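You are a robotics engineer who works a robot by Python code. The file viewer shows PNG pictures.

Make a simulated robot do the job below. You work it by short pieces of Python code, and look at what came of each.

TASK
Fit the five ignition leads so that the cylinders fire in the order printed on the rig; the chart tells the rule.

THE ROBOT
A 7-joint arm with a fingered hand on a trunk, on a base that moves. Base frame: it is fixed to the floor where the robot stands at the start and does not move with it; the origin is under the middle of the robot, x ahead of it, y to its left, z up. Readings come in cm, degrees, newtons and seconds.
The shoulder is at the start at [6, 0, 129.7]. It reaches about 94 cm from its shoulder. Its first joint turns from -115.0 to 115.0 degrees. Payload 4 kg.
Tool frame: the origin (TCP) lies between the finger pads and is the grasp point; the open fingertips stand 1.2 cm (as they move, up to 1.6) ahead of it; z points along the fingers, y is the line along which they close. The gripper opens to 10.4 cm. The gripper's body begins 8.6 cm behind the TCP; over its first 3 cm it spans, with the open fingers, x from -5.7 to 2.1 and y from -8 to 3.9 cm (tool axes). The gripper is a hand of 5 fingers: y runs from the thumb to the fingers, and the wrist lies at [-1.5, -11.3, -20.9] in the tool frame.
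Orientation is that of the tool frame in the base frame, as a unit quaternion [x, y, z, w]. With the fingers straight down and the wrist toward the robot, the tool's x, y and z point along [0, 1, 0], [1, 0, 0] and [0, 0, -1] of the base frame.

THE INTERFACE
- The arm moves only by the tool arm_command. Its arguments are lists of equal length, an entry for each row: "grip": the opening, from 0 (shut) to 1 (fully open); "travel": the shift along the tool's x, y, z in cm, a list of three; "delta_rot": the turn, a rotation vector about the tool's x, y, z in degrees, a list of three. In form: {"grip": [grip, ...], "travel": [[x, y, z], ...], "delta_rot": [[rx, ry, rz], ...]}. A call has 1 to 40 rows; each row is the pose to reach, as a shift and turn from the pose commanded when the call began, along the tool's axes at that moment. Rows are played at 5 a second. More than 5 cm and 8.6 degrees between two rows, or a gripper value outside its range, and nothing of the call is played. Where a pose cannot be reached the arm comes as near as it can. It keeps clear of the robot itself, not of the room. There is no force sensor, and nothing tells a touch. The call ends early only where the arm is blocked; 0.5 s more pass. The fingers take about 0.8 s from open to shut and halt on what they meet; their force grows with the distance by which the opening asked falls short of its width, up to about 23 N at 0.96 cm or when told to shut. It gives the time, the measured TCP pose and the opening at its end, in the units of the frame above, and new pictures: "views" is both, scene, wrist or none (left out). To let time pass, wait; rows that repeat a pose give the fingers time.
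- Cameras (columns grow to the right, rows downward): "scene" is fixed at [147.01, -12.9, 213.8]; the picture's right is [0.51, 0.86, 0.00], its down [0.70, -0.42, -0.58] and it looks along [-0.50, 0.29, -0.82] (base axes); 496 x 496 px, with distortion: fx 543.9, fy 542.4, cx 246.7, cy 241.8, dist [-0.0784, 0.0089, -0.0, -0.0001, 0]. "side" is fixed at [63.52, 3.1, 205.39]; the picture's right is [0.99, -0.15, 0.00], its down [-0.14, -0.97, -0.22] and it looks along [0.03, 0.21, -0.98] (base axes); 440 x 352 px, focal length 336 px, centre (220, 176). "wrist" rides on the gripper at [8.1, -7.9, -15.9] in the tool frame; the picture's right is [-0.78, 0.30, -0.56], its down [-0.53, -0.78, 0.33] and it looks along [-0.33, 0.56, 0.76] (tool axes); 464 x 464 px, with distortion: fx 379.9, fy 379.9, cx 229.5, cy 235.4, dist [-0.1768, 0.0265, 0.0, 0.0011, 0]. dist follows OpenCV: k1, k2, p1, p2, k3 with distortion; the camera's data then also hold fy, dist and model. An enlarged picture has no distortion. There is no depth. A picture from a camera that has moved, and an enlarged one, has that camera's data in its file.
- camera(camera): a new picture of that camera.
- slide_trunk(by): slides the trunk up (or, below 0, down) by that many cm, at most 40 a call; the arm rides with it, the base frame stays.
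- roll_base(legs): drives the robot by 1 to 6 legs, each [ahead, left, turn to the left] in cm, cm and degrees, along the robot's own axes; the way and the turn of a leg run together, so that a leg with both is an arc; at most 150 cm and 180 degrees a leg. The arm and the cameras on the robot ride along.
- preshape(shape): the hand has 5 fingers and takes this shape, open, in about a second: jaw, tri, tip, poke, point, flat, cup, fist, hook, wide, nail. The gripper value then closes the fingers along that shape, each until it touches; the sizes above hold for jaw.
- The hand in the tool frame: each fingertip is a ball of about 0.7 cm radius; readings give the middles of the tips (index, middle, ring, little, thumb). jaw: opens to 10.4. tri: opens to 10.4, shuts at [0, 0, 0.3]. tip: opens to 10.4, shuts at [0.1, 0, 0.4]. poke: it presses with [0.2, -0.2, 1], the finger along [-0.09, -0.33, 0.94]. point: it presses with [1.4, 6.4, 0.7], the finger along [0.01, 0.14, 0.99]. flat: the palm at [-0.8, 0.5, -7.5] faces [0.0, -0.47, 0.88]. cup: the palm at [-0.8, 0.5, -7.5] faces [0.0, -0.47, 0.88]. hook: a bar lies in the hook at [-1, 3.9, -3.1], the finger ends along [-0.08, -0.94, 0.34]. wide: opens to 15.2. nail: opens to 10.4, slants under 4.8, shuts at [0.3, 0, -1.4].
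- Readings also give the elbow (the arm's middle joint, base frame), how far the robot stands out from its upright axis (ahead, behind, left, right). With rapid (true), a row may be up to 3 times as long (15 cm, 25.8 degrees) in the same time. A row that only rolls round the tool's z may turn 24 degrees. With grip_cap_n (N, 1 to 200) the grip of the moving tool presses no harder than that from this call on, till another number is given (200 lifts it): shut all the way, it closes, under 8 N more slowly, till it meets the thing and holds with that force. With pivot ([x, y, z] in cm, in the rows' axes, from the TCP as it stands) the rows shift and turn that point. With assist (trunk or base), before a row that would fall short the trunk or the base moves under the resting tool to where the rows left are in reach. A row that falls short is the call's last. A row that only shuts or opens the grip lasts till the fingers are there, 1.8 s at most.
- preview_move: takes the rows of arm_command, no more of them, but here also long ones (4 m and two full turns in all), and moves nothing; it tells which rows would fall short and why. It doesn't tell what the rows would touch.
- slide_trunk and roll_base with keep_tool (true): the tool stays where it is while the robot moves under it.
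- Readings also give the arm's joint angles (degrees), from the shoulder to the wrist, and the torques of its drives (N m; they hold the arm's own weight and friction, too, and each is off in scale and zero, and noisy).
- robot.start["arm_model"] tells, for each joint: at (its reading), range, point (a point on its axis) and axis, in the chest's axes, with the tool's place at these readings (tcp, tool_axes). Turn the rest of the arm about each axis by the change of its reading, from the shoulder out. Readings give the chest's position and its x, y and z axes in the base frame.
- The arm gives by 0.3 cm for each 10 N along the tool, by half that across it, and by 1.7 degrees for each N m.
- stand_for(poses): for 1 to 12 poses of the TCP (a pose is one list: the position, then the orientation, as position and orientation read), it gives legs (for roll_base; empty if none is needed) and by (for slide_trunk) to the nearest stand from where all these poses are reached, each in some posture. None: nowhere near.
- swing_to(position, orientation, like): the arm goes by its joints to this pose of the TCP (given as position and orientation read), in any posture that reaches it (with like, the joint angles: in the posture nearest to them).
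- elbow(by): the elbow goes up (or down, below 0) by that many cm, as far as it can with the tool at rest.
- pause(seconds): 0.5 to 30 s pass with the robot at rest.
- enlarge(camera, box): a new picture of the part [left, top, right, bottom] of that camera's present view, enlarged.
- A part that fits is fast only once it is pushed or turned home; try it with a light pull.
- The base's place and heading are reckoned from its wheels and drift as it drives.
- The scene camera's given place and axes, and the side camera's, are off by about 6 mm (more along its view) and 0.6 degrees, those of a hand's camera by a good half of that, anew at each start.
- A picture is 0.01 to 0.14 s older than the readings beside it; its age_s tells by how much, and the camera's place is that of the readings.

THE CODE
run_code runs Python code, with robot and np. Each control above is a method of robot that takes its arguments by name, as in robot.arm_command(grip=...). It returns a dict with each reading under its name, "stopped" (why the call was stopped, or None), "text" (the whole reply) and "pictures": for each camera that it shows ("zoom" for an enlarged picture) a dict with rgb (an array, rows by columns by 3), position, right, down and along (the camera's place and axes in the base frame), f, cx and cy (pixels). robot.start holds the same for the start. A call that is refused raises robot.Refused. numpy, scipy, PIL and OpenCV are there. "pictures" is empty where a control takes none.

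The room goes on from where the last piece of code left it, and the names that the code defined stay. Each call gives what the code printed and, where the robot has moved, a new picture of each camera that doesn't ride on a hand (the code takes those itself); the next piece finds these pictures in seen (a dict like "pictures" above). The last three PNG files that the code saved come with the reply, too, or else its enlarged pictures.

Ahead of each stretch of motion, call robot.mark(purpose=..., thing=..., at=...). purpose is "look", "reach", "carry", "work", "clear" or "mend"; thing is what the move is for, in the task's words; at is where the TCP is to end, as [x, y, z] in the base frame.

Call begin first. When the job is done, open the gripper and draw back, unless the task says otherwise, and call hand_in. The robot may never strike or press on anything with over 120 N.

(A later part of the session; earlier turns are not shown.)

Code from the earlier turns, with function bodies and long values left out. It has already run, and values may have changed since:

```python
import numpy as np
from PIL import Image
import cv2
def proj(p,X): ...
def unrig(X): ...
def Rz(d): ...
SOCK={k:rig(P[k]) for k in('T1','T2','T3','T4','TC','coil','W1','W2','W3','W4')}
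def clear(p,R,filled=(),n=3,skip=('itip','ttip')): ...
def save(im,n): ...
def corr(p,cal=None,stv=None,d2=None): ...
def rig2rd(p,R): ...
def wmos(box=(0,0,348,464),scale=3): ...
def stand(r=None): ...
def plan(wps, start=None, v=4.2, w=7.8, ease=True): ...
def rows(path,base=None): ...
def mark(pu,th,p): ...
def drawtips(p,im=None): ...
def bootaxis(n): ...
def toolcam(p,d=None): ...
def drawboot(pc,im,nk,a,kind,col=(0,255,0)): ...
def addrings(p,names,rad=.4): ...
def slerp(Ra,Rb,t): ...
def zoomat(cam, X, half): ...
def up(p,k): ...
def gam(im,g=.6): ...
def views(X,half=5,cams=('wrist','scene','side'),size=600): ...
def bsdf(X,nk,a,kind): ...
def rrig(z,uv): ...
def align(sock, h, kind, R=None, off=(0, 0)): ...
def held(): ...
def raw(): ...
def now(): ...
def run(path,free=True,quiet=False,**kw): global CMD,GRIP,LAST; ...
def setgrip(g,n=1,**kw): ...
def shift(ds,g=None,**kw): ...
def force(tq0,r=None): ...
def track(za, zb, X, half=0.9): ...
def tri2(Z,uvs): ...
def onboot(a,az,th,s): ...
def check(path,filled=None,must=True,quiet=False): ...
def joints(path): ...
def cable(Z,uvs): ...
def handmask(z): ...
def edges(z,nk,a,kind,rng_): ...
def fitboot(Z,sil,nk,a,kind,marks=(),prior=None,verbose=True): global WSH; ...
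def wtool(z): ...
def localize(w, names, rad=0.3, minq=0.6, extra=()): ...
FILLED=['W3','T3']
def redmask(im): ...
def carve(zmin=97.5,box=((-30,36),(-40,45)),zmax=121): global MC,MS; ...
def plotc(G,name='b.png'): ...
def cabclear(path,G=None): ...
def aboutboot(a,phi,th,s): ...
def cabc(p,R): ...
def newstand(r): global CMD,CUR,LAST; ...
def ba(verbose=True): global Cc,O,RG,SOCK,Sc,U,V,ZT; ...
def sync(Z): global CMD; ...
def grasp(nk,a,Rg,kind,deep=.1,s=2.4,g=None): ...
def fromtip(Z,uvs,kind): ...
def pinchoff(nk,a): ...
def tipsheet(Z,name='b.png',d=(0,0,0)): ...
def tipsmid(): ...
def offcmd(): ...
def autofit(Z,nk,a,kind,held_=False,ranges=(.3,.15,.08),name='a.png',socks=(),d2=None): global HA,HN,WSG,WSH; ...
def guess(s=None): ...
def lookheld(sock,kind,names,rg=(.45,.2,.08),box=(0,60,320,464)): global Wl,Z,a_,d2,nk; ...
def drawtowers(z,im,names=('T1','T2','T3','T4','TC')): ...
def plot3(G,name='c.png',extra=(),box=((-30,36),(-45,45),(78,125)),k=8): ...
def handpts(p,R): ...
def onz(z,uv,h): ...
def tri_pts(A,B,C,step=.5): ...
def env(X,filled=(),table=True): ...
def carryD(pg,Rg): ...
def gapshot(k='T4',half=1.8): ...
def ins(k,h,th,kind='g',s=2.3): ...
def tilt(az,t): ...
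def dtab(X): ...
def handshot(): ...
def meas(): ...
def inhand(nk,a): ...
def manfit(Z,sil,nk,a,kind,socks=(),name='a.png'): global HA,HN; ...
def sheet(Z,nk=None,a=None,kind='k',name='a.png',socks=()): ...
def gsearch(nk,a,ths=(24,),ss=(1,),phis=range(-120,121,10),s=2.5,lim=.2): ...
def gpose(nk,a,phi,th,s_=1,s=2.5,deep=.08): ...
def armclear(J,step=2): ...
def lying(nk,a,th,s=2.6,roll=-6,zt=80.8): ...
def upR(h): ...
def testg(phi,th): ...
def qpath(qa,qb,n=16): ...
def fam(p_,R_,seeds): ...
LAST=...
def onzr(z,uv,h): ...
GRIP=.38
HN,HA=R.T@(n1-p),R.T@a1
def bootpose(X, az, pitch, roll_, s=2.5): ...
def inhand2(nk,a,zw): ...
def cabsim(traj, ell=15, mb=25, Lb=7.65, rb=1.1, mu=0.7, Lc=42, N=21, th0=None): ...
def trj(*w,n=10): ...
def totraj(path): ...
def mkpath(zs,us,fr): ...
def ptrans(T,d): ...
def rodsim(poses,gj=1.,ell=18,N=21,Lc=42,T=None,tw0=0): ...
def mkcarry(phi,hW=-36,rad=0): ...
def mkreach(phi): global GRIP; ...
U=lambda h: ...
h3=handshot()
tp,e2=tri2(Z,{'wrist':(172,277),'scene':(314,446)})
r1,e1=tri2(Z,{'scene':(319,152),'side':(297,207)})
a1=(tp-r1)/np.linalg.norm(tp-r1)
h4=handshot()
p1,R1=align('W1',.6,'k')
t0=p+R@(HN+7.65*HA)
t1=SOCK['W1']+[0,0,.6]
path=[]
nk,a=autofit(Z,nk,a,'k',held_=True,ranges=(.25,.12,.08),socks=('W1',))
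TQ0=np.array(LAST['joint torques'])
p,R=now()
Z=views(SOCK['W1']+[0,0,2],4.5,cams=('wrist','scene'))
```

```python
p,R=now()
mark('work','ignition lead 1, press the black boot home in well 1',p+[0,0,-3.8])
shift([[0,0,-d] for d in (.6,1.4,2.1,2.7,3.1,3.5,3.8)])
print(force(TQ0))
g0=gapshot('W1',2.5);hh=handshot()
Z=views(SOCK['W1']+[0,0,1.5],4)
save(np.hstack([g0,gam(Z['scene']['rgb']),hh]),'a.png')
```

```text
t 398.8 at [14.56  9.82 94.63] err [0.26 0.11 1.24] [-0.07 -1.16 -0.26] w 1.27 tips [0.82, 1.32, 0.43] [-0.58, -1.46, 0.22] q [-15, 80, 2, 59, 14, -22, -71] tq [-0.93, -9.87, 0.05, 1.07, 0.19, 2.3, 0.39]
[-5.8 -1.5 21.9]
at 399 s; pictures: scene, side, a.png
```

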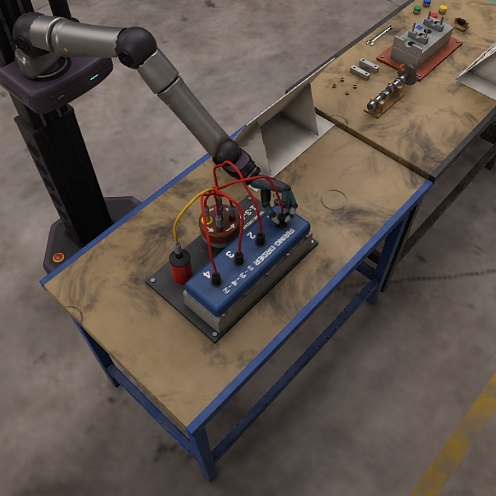

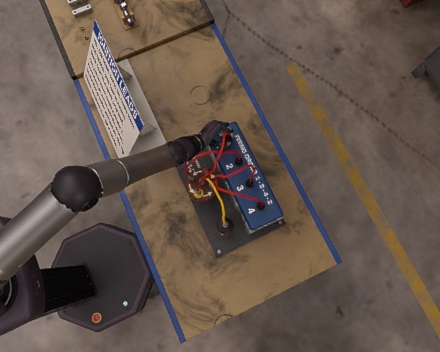

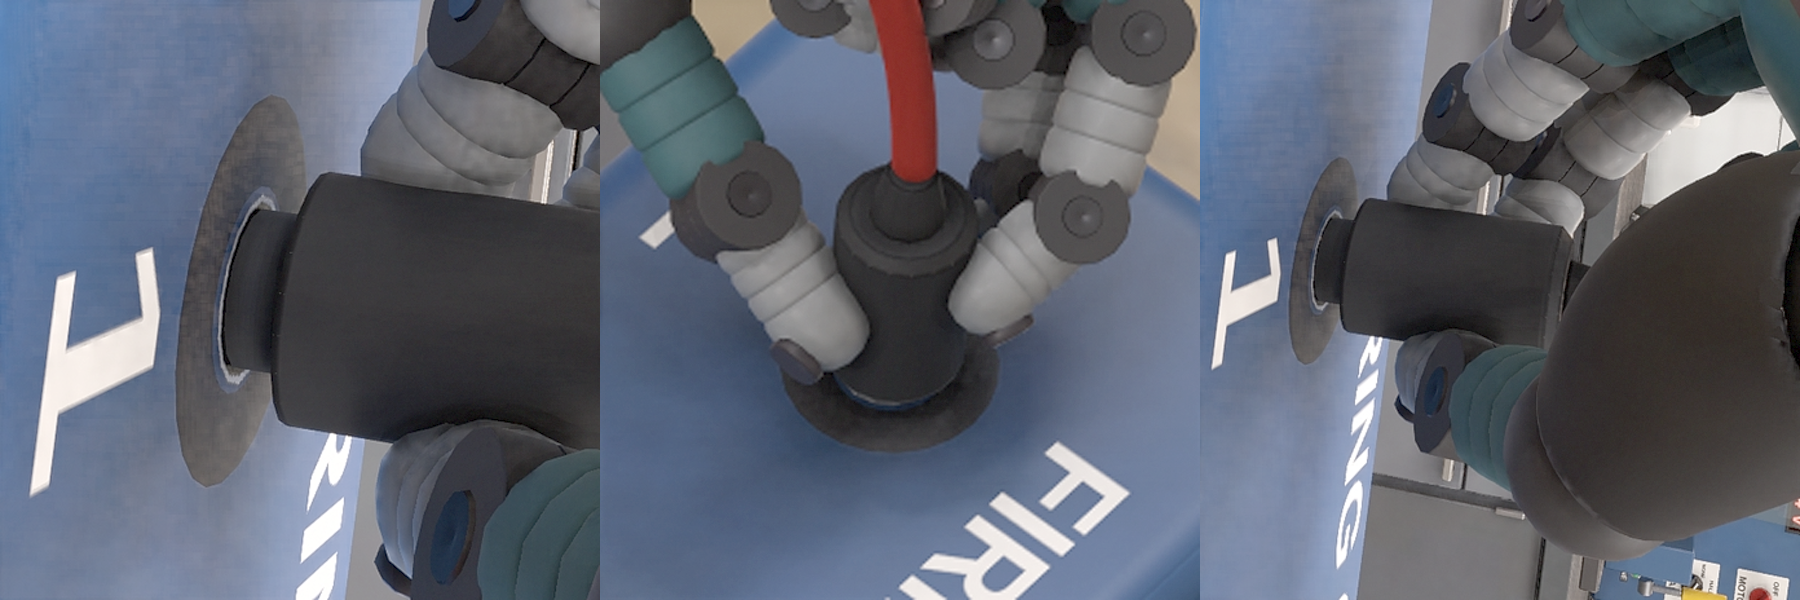

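```python
p,R=now()
mark('work','ignition lead 1, press the black boot home in well 1',p+[-.2,-.08,-.3])
shift([[-.17,-.07,-.1],[-.2,-.08,-.3]])
print(force(TQ0))
g1=gapshot('W1',2.5);hh=handshot()
Z=views(SOCK['W1']+[0,0,1.5],4)
save(np.hstack([g1,gam(Z['scene']['rgb']),hh]),'a.png')
```

```text
t 399.6 at [14.47  9.9  94.03] err [0.37 0.28 0.94] [ 0.04 -1.05 -0.28] w 1.23 tips [0.82, 1.32, 0.43] [-0.58, -1.46, 0.22] q [-15, 81, 2, 59, 14, -22, -71] tq [-0.26, -11.24, 0.2, 1.38, 0.21, 2.06, 0.3]
[-0.9  0.2 17.5]
at 400 s; pictures: scene, side, a.png
```

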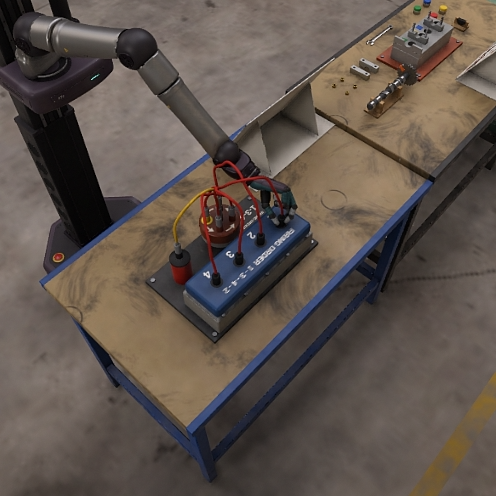

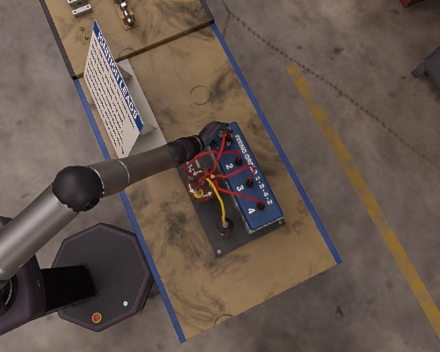

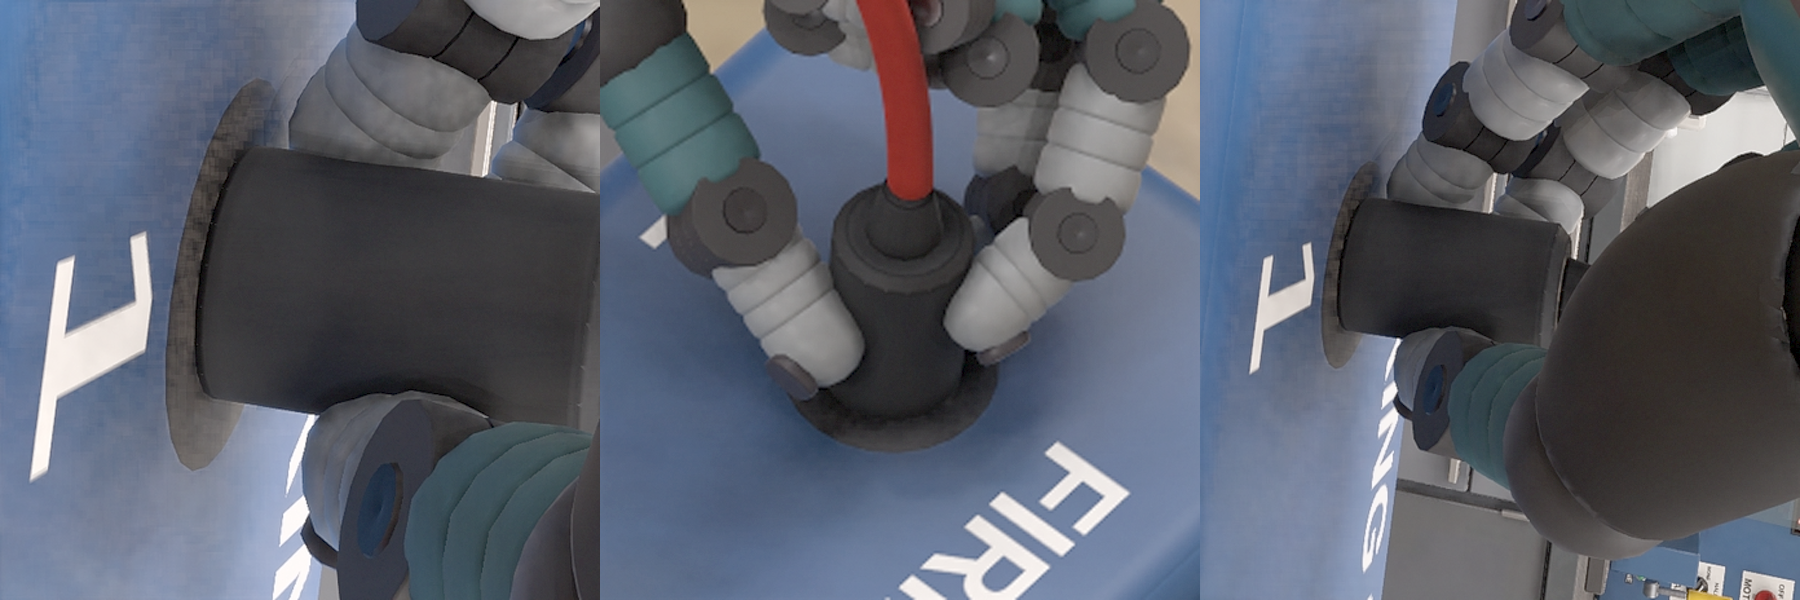

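```python
p,R=now()
mark('work','ignition lead 1, light pull on the black boot in well 1',p+[.3,.15,1.6])
shift([[.12,.06,.6],[.25,.13,1.2],[.3,.16,1.6]])
print(force(TQ0))
g2=gapshot('W1',2.5);hh=handshot()
Z=views(SOCK['W1']+[0,0,1.5],4)
save(np.hstack([g2,gam(Z['scene']['rgb']),hh]),'a.png')
Zq=views(np.array([5,0,100.]),22,cams=('scene','side'),size=800)
save(np.hstack([gam(z['rgb']) for z in Zq.values()]),'b.png')
```

```text
t 400.5 at [14.44  9.83 94.15] err [ 0.04  0.04 -0.53] [-0.05  0.29 -0.18] w 1.18 tips [0.76, 1.42, 0.31] [-0.31, -1.33, 0.21] q [-15, 80, 2, 60, 14, -21, -71] tq [-1.05, -26.95, -0.04, -5.91, -0.28, -1.49, 0.11]
[ 4.1  0.3 -4.7]
at 401 s; pictures: scene, side, a.png, b.png
```

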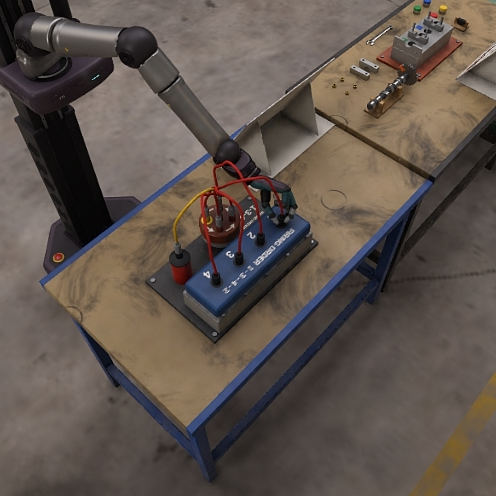

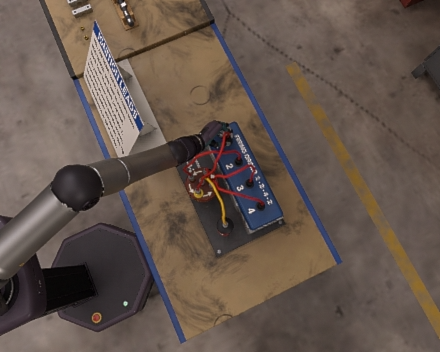

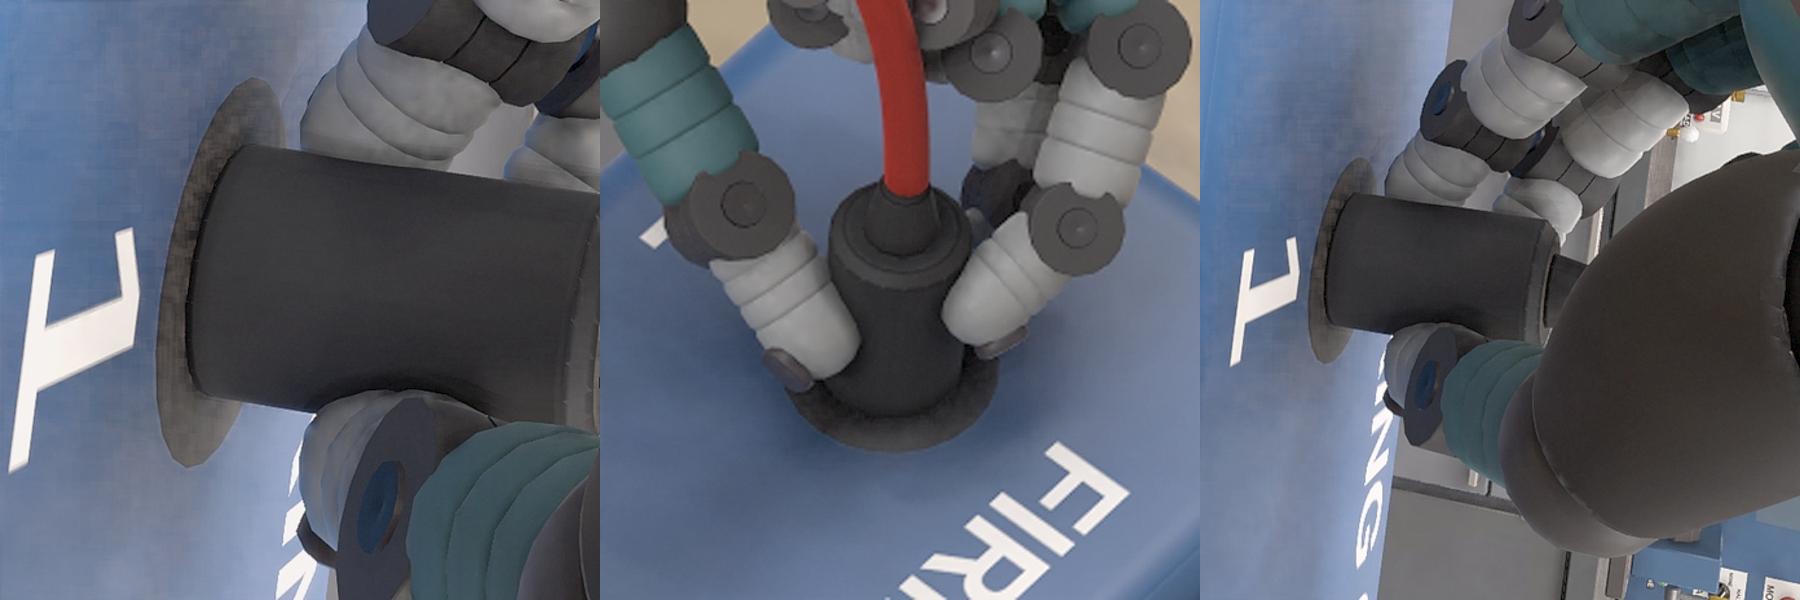

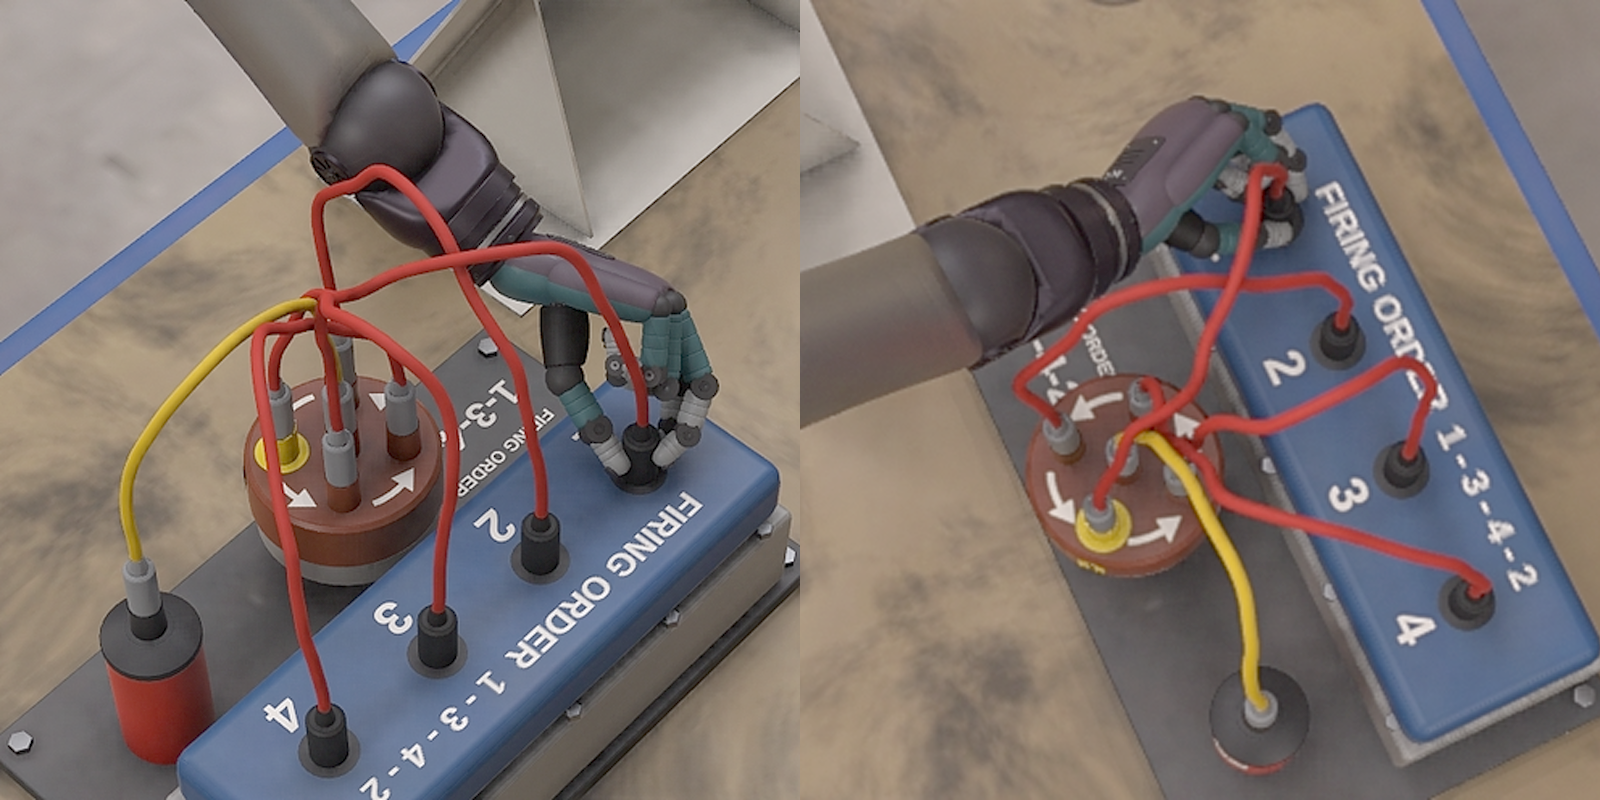

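```python
FILLED.append('W1')
CAB=carve(zmin=97.5,zmax=116)
p,R=now();p0=p+[0,0,-.45]
zh=R[:,2]*[1,1,0];zh/=np.linalg.norm(zh)
wr=[(p0-3.2*zh+[0,0,.8],R,.34,2.0),(np.array([9.5,14.5,102.]),R,.45),(np.array([5,15,114.]),Rz(3)@R,.6),(np.array([-3,14,123.]),Rz(8)@R,.7)]
G_=GRIP;GRIP=.33;path=plan(wr,start=(p0,R));GRIP=G_
check(path);cabclear(path)
print([clear(a_,b_,FILLED,1,skip=())[0] for a_,b_,_ in path]);armclear(joints(path),2)
plot3(CAB,extra=[([x[0] for x in path],(0,150,0))])
```

```text
12 rows; clearance [(0.6, 'W1', 'lD', 0), (1.6, 'chart', 'cam', 3)] | every row is in reach
cable: -0.7lD 1.1lD 2.8tIP 3.8ttip 5.1ttip 6.4ttip 7.8ttip 9.1tIP 10.0ttip 11.3ttip 12.4ttip 13.0ttip
[(0.4, 'W1', 'ttip'), (0.9, 'cover', 'itip'), (3.2, 'W1', 'ttip'), (1.6, 'chart', 'cam'), (2.3, 'chart', 'cam'), (5.2, 'chart', 'cam'), (8.8, 'chart', 'cam'), (12.7, 'chart', 'cam'), (15.8, 'chart', 'iPIP'), (16.6, 'chart', 'iDIP'), (17.1, 'chart', 'itip'), (17.3, 'chart', 'itip')]
el[-27, 2, 136] ch8 tb22 cab0 | el[-28, 4, 139] ch5 tb25 cab5 | el[-31, 5, 145] ch9 tb32 cab10 | el[-35, 4, 151] ch16 tb40 cab15 | el[-40, 2, 156] ch23 tb46 cab22 | el[-45, -1, 160] ch28 tb50 cab27
at 401 s; pictures: scene, side, c.png
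```

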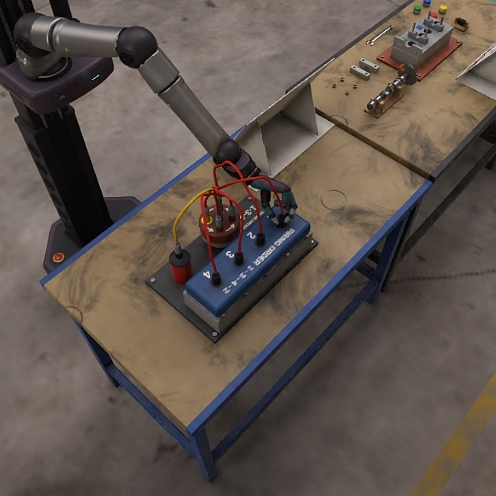

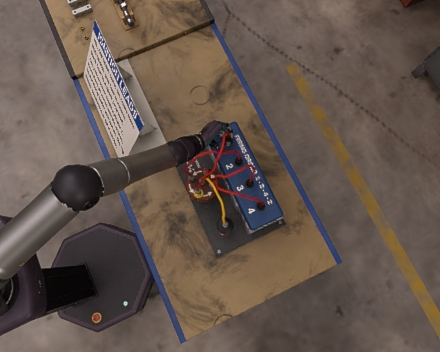

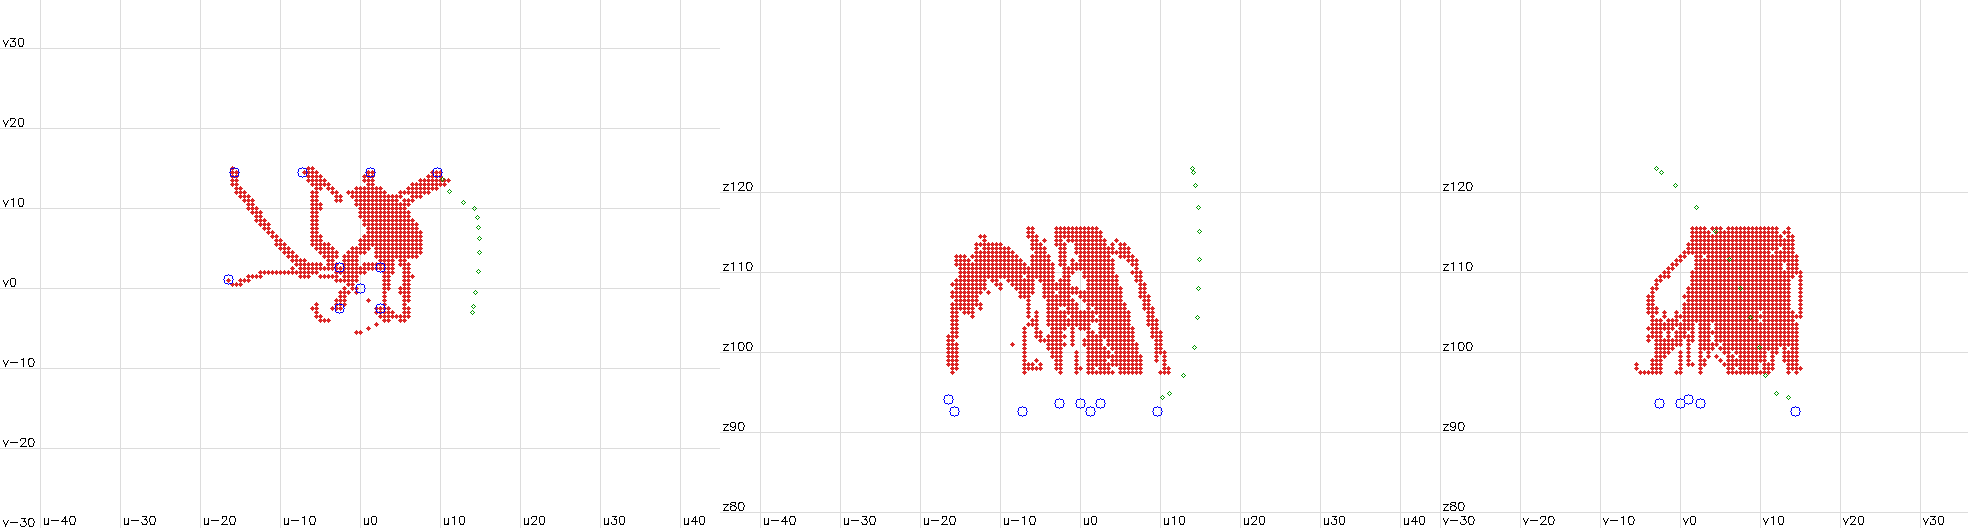

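```python
wr=[(p0-3.0*zh+[0,0,.9],R,.34,2.0),(np.array([11,12.6,102.]),Rz(2)@R,.42),(np.array([8,13.5,113.]),Rz(4)@R,.6),(np.array([0,14,121.]),Rz(8)@R,.8)]
G_=GRIP;GRIP=.33;path=plan(wr,start=(p0,R));GRIP=G_
check(path);cabclear(path)
cl=[clear(a_,b_,FILLED,1,skip=())[0] for a_,b_,_ in path];print(cl)
assert min(c[0] for c in cl[2:])>2
mark('clear','ignition lead 1, black boot in well 1',wr[-1][0])
run([(p0,R,0),(p0,R,.33)],free=False)
run(path)
Zq=views(np.array([5,-3,97.]),21,cams=('scene','side'),size=900)
save(np.hstack([gam(z['rgb']) for z in Zq.values()]),'a.png')
```

```text
11 rows; clearance [(0.6, 'W1', 'lD', 0), (2.1, 'cover', 'iDIP', 1)] | every row is in reach
cable: -0.6lD 1.1lD 2.1ttip 2.3ttip 3.1ttip 4.4ttip 5.9ttip 8.3tIP 9.6ttip 10.4ttip 10.9ttip
[(0.4, 'W1', 'ttip'), (1.0, 'cover', 'itip'), (2.7, 'W1', 'ttip'), (3.9, 'W1', 'ttip'), (4.8, 'chart', 'cam'), (7.3, 'chart', 'cam'), (10.6, 'chart', 'cam'), (14.1, 'chart', 'cam'), (17.0, 'chart', 'iPIP'), (17.1, 'chart', 'iDIP'), (17.0, 'chart', 'iDIP')]
t 401.9 at [14.42  9.88 94.19] err [ 0.01  0.1  -0.04] [-0.1  -0.06 -0.23] w 3.47 tips [0.92, 2.49, 0.41] [-0.02, -2.53, 0.3] q [-15, 80, 2, 60, 14, -21, -71] tq [-0.89, -24.03, 0.23, -5.17, -0.21, -1.27, 0.09]
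t 404.7 at [  0.13  13.98 120.87] err [ 0.13 -0.02 -0.13] [-0.2   0.15 -0.46] w 8.46 tips [0.86, 4.82, 0.41] [-0.16, -5.01, 0.32] q [-23, 32, 0, 100, 17, -14, -73] tq [-1.3, -17.26, -0.23, -5.62, -0.04, -0.99, 0.1]
at 405 s; pictures: scene, side, a.png
```

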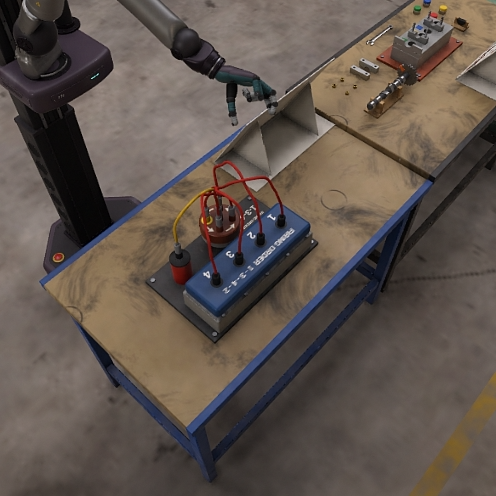

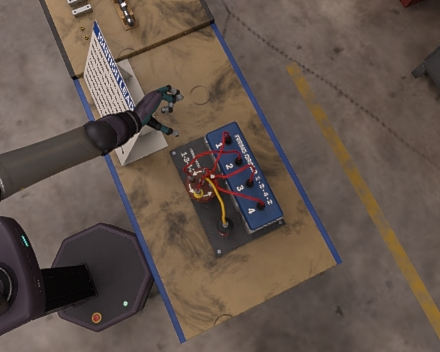

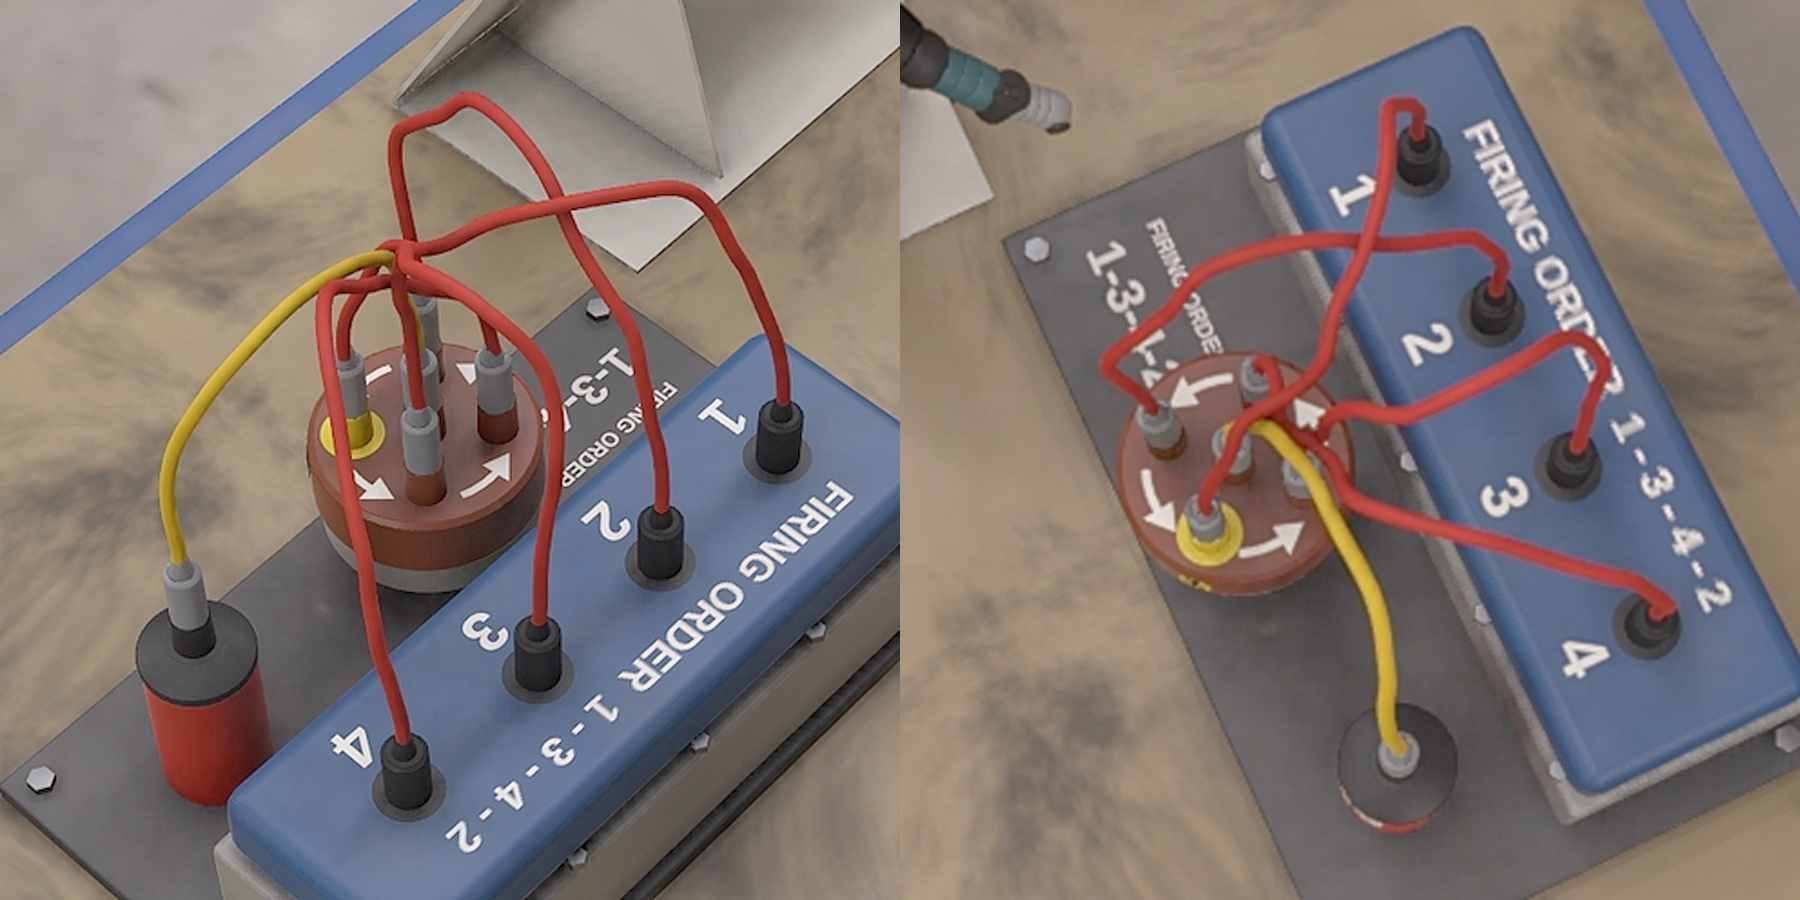

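```python
rowsI=[]
for grp in (('W1','W2','W3','W4','coil'),('T1','T2','T3','T4','TC')):
    ims=[]
    for k in grp:
        kind='k' if k[0]=='W' else 'g';nk=SOCK[k]+[0,0,4.2 if kind=='k' else 4.35]
        z=views(SOCK[k]+[0,0,1.8],3.0,cams=('scene',),size=380)['scene']
        im=gam(z['rgb']).copy()
        t=np.linspace(0,6.3,50)
        for zz,rr in ((0,1.1 if kind=='k' else .9),(3.05 if kind=='k' else 3.22,1.1 if kind=='k' else .9)):
            cv2.polylines(im,[(proj(corr(z),unrig(SOCK[k]+np.c_[rr*np.cos(t),rr*np.sin(t),0*t+zz]))*16).astype(np.int32)],True,(0,255,0),1,cv2.LINE_AA,4)
        cv2.putText(im,k,(8,24),0,.8,(255,255,0),2);ims.append(im)
    rowsI.append(np.hstack(ims))
save(np.vstack(rowsI),'a.png')
s0=robot.start['pictures']
save(np.vstack([np.hstack([s0['scene']['rgb'],seen['scene']['rgb']]),np.pad(np.hstack([s0['side']['rgb'],seen['side']['rgb']]),((0,0),(0,112),(0,0)))]),'b.png')
save(gam(robot.camera(camera='wrist')['pictures']['wrist']['rgb']),'c.png')
```

```text
at 405 s; pictures: a.png, b.png, c.png
```

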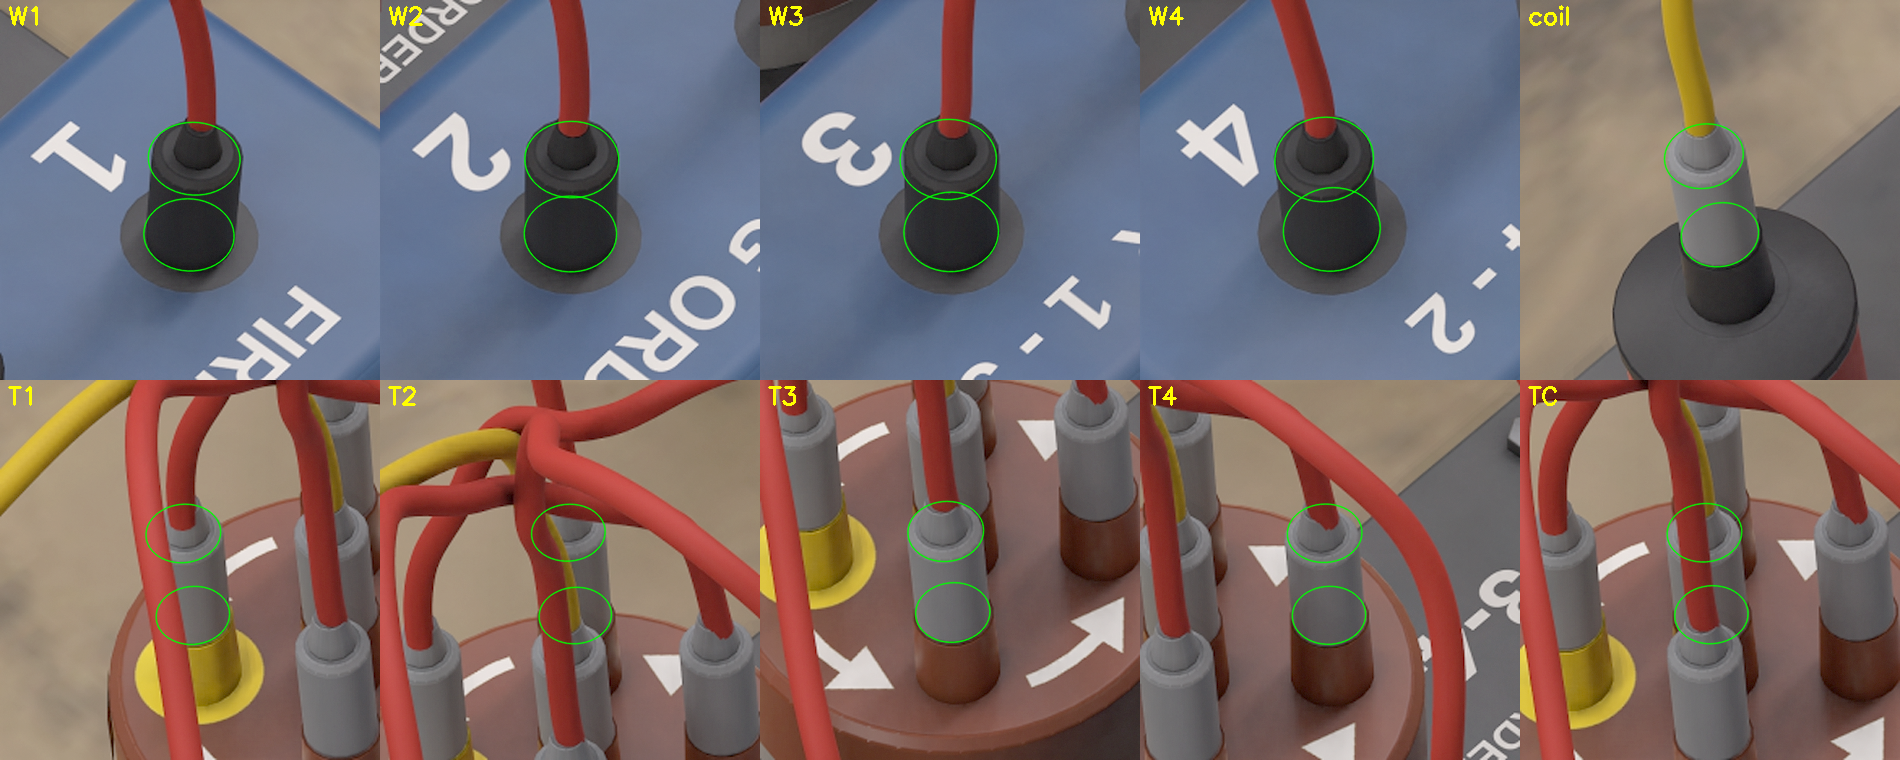

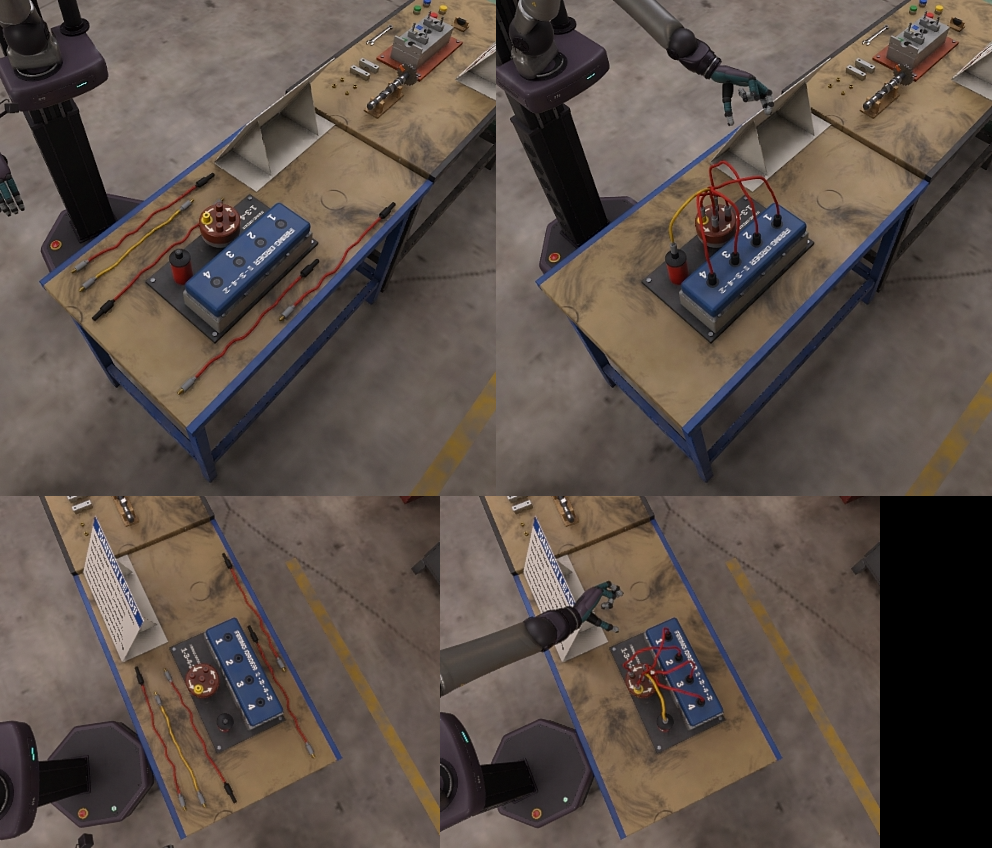

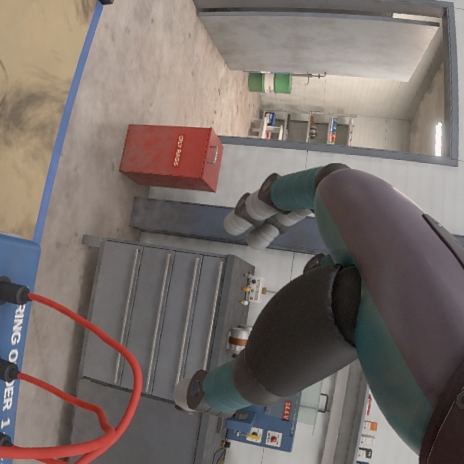

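```python
Z=views(np.array([0,0,95.]),9,cams=('side','scene'),size=700)
zc=robot.enlarge(camera='side',box=[78,15,168,125])['pictures']['zoom']['rgb']
zc=np.array(Image.fromarray(np.rot90(zc,1).copy()).resize((560,700)))
save(np.hstack([gam(Z['side']['rgb']),gam(Z['scene']['rgb']),zc]),'a.png')
```

```text
at 405 s; pictures: a.png
```

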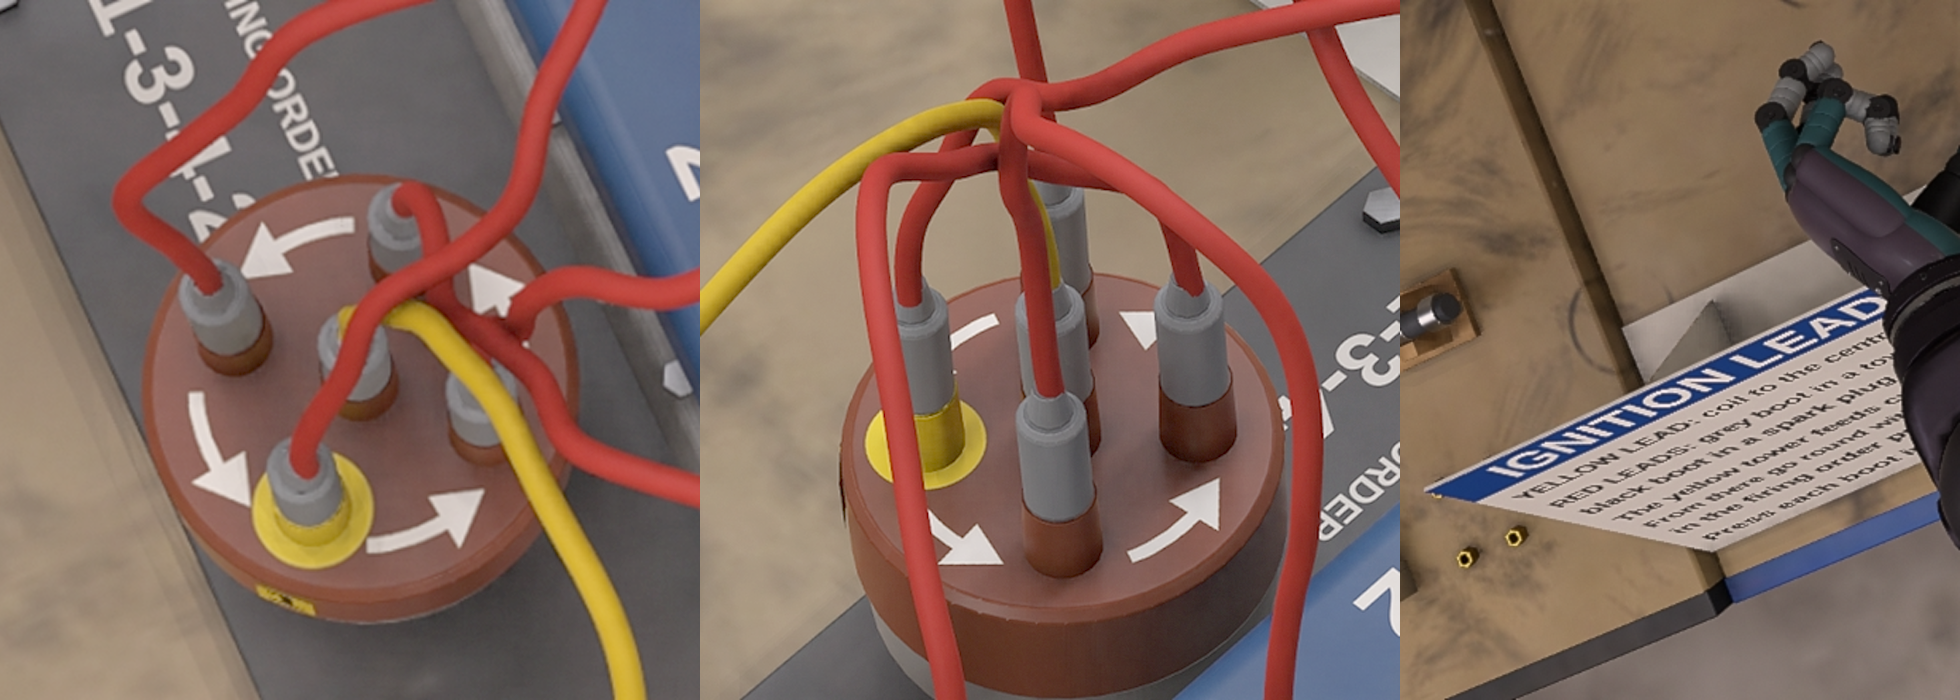

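Request:
hand_in()

```text
Handed in.
```

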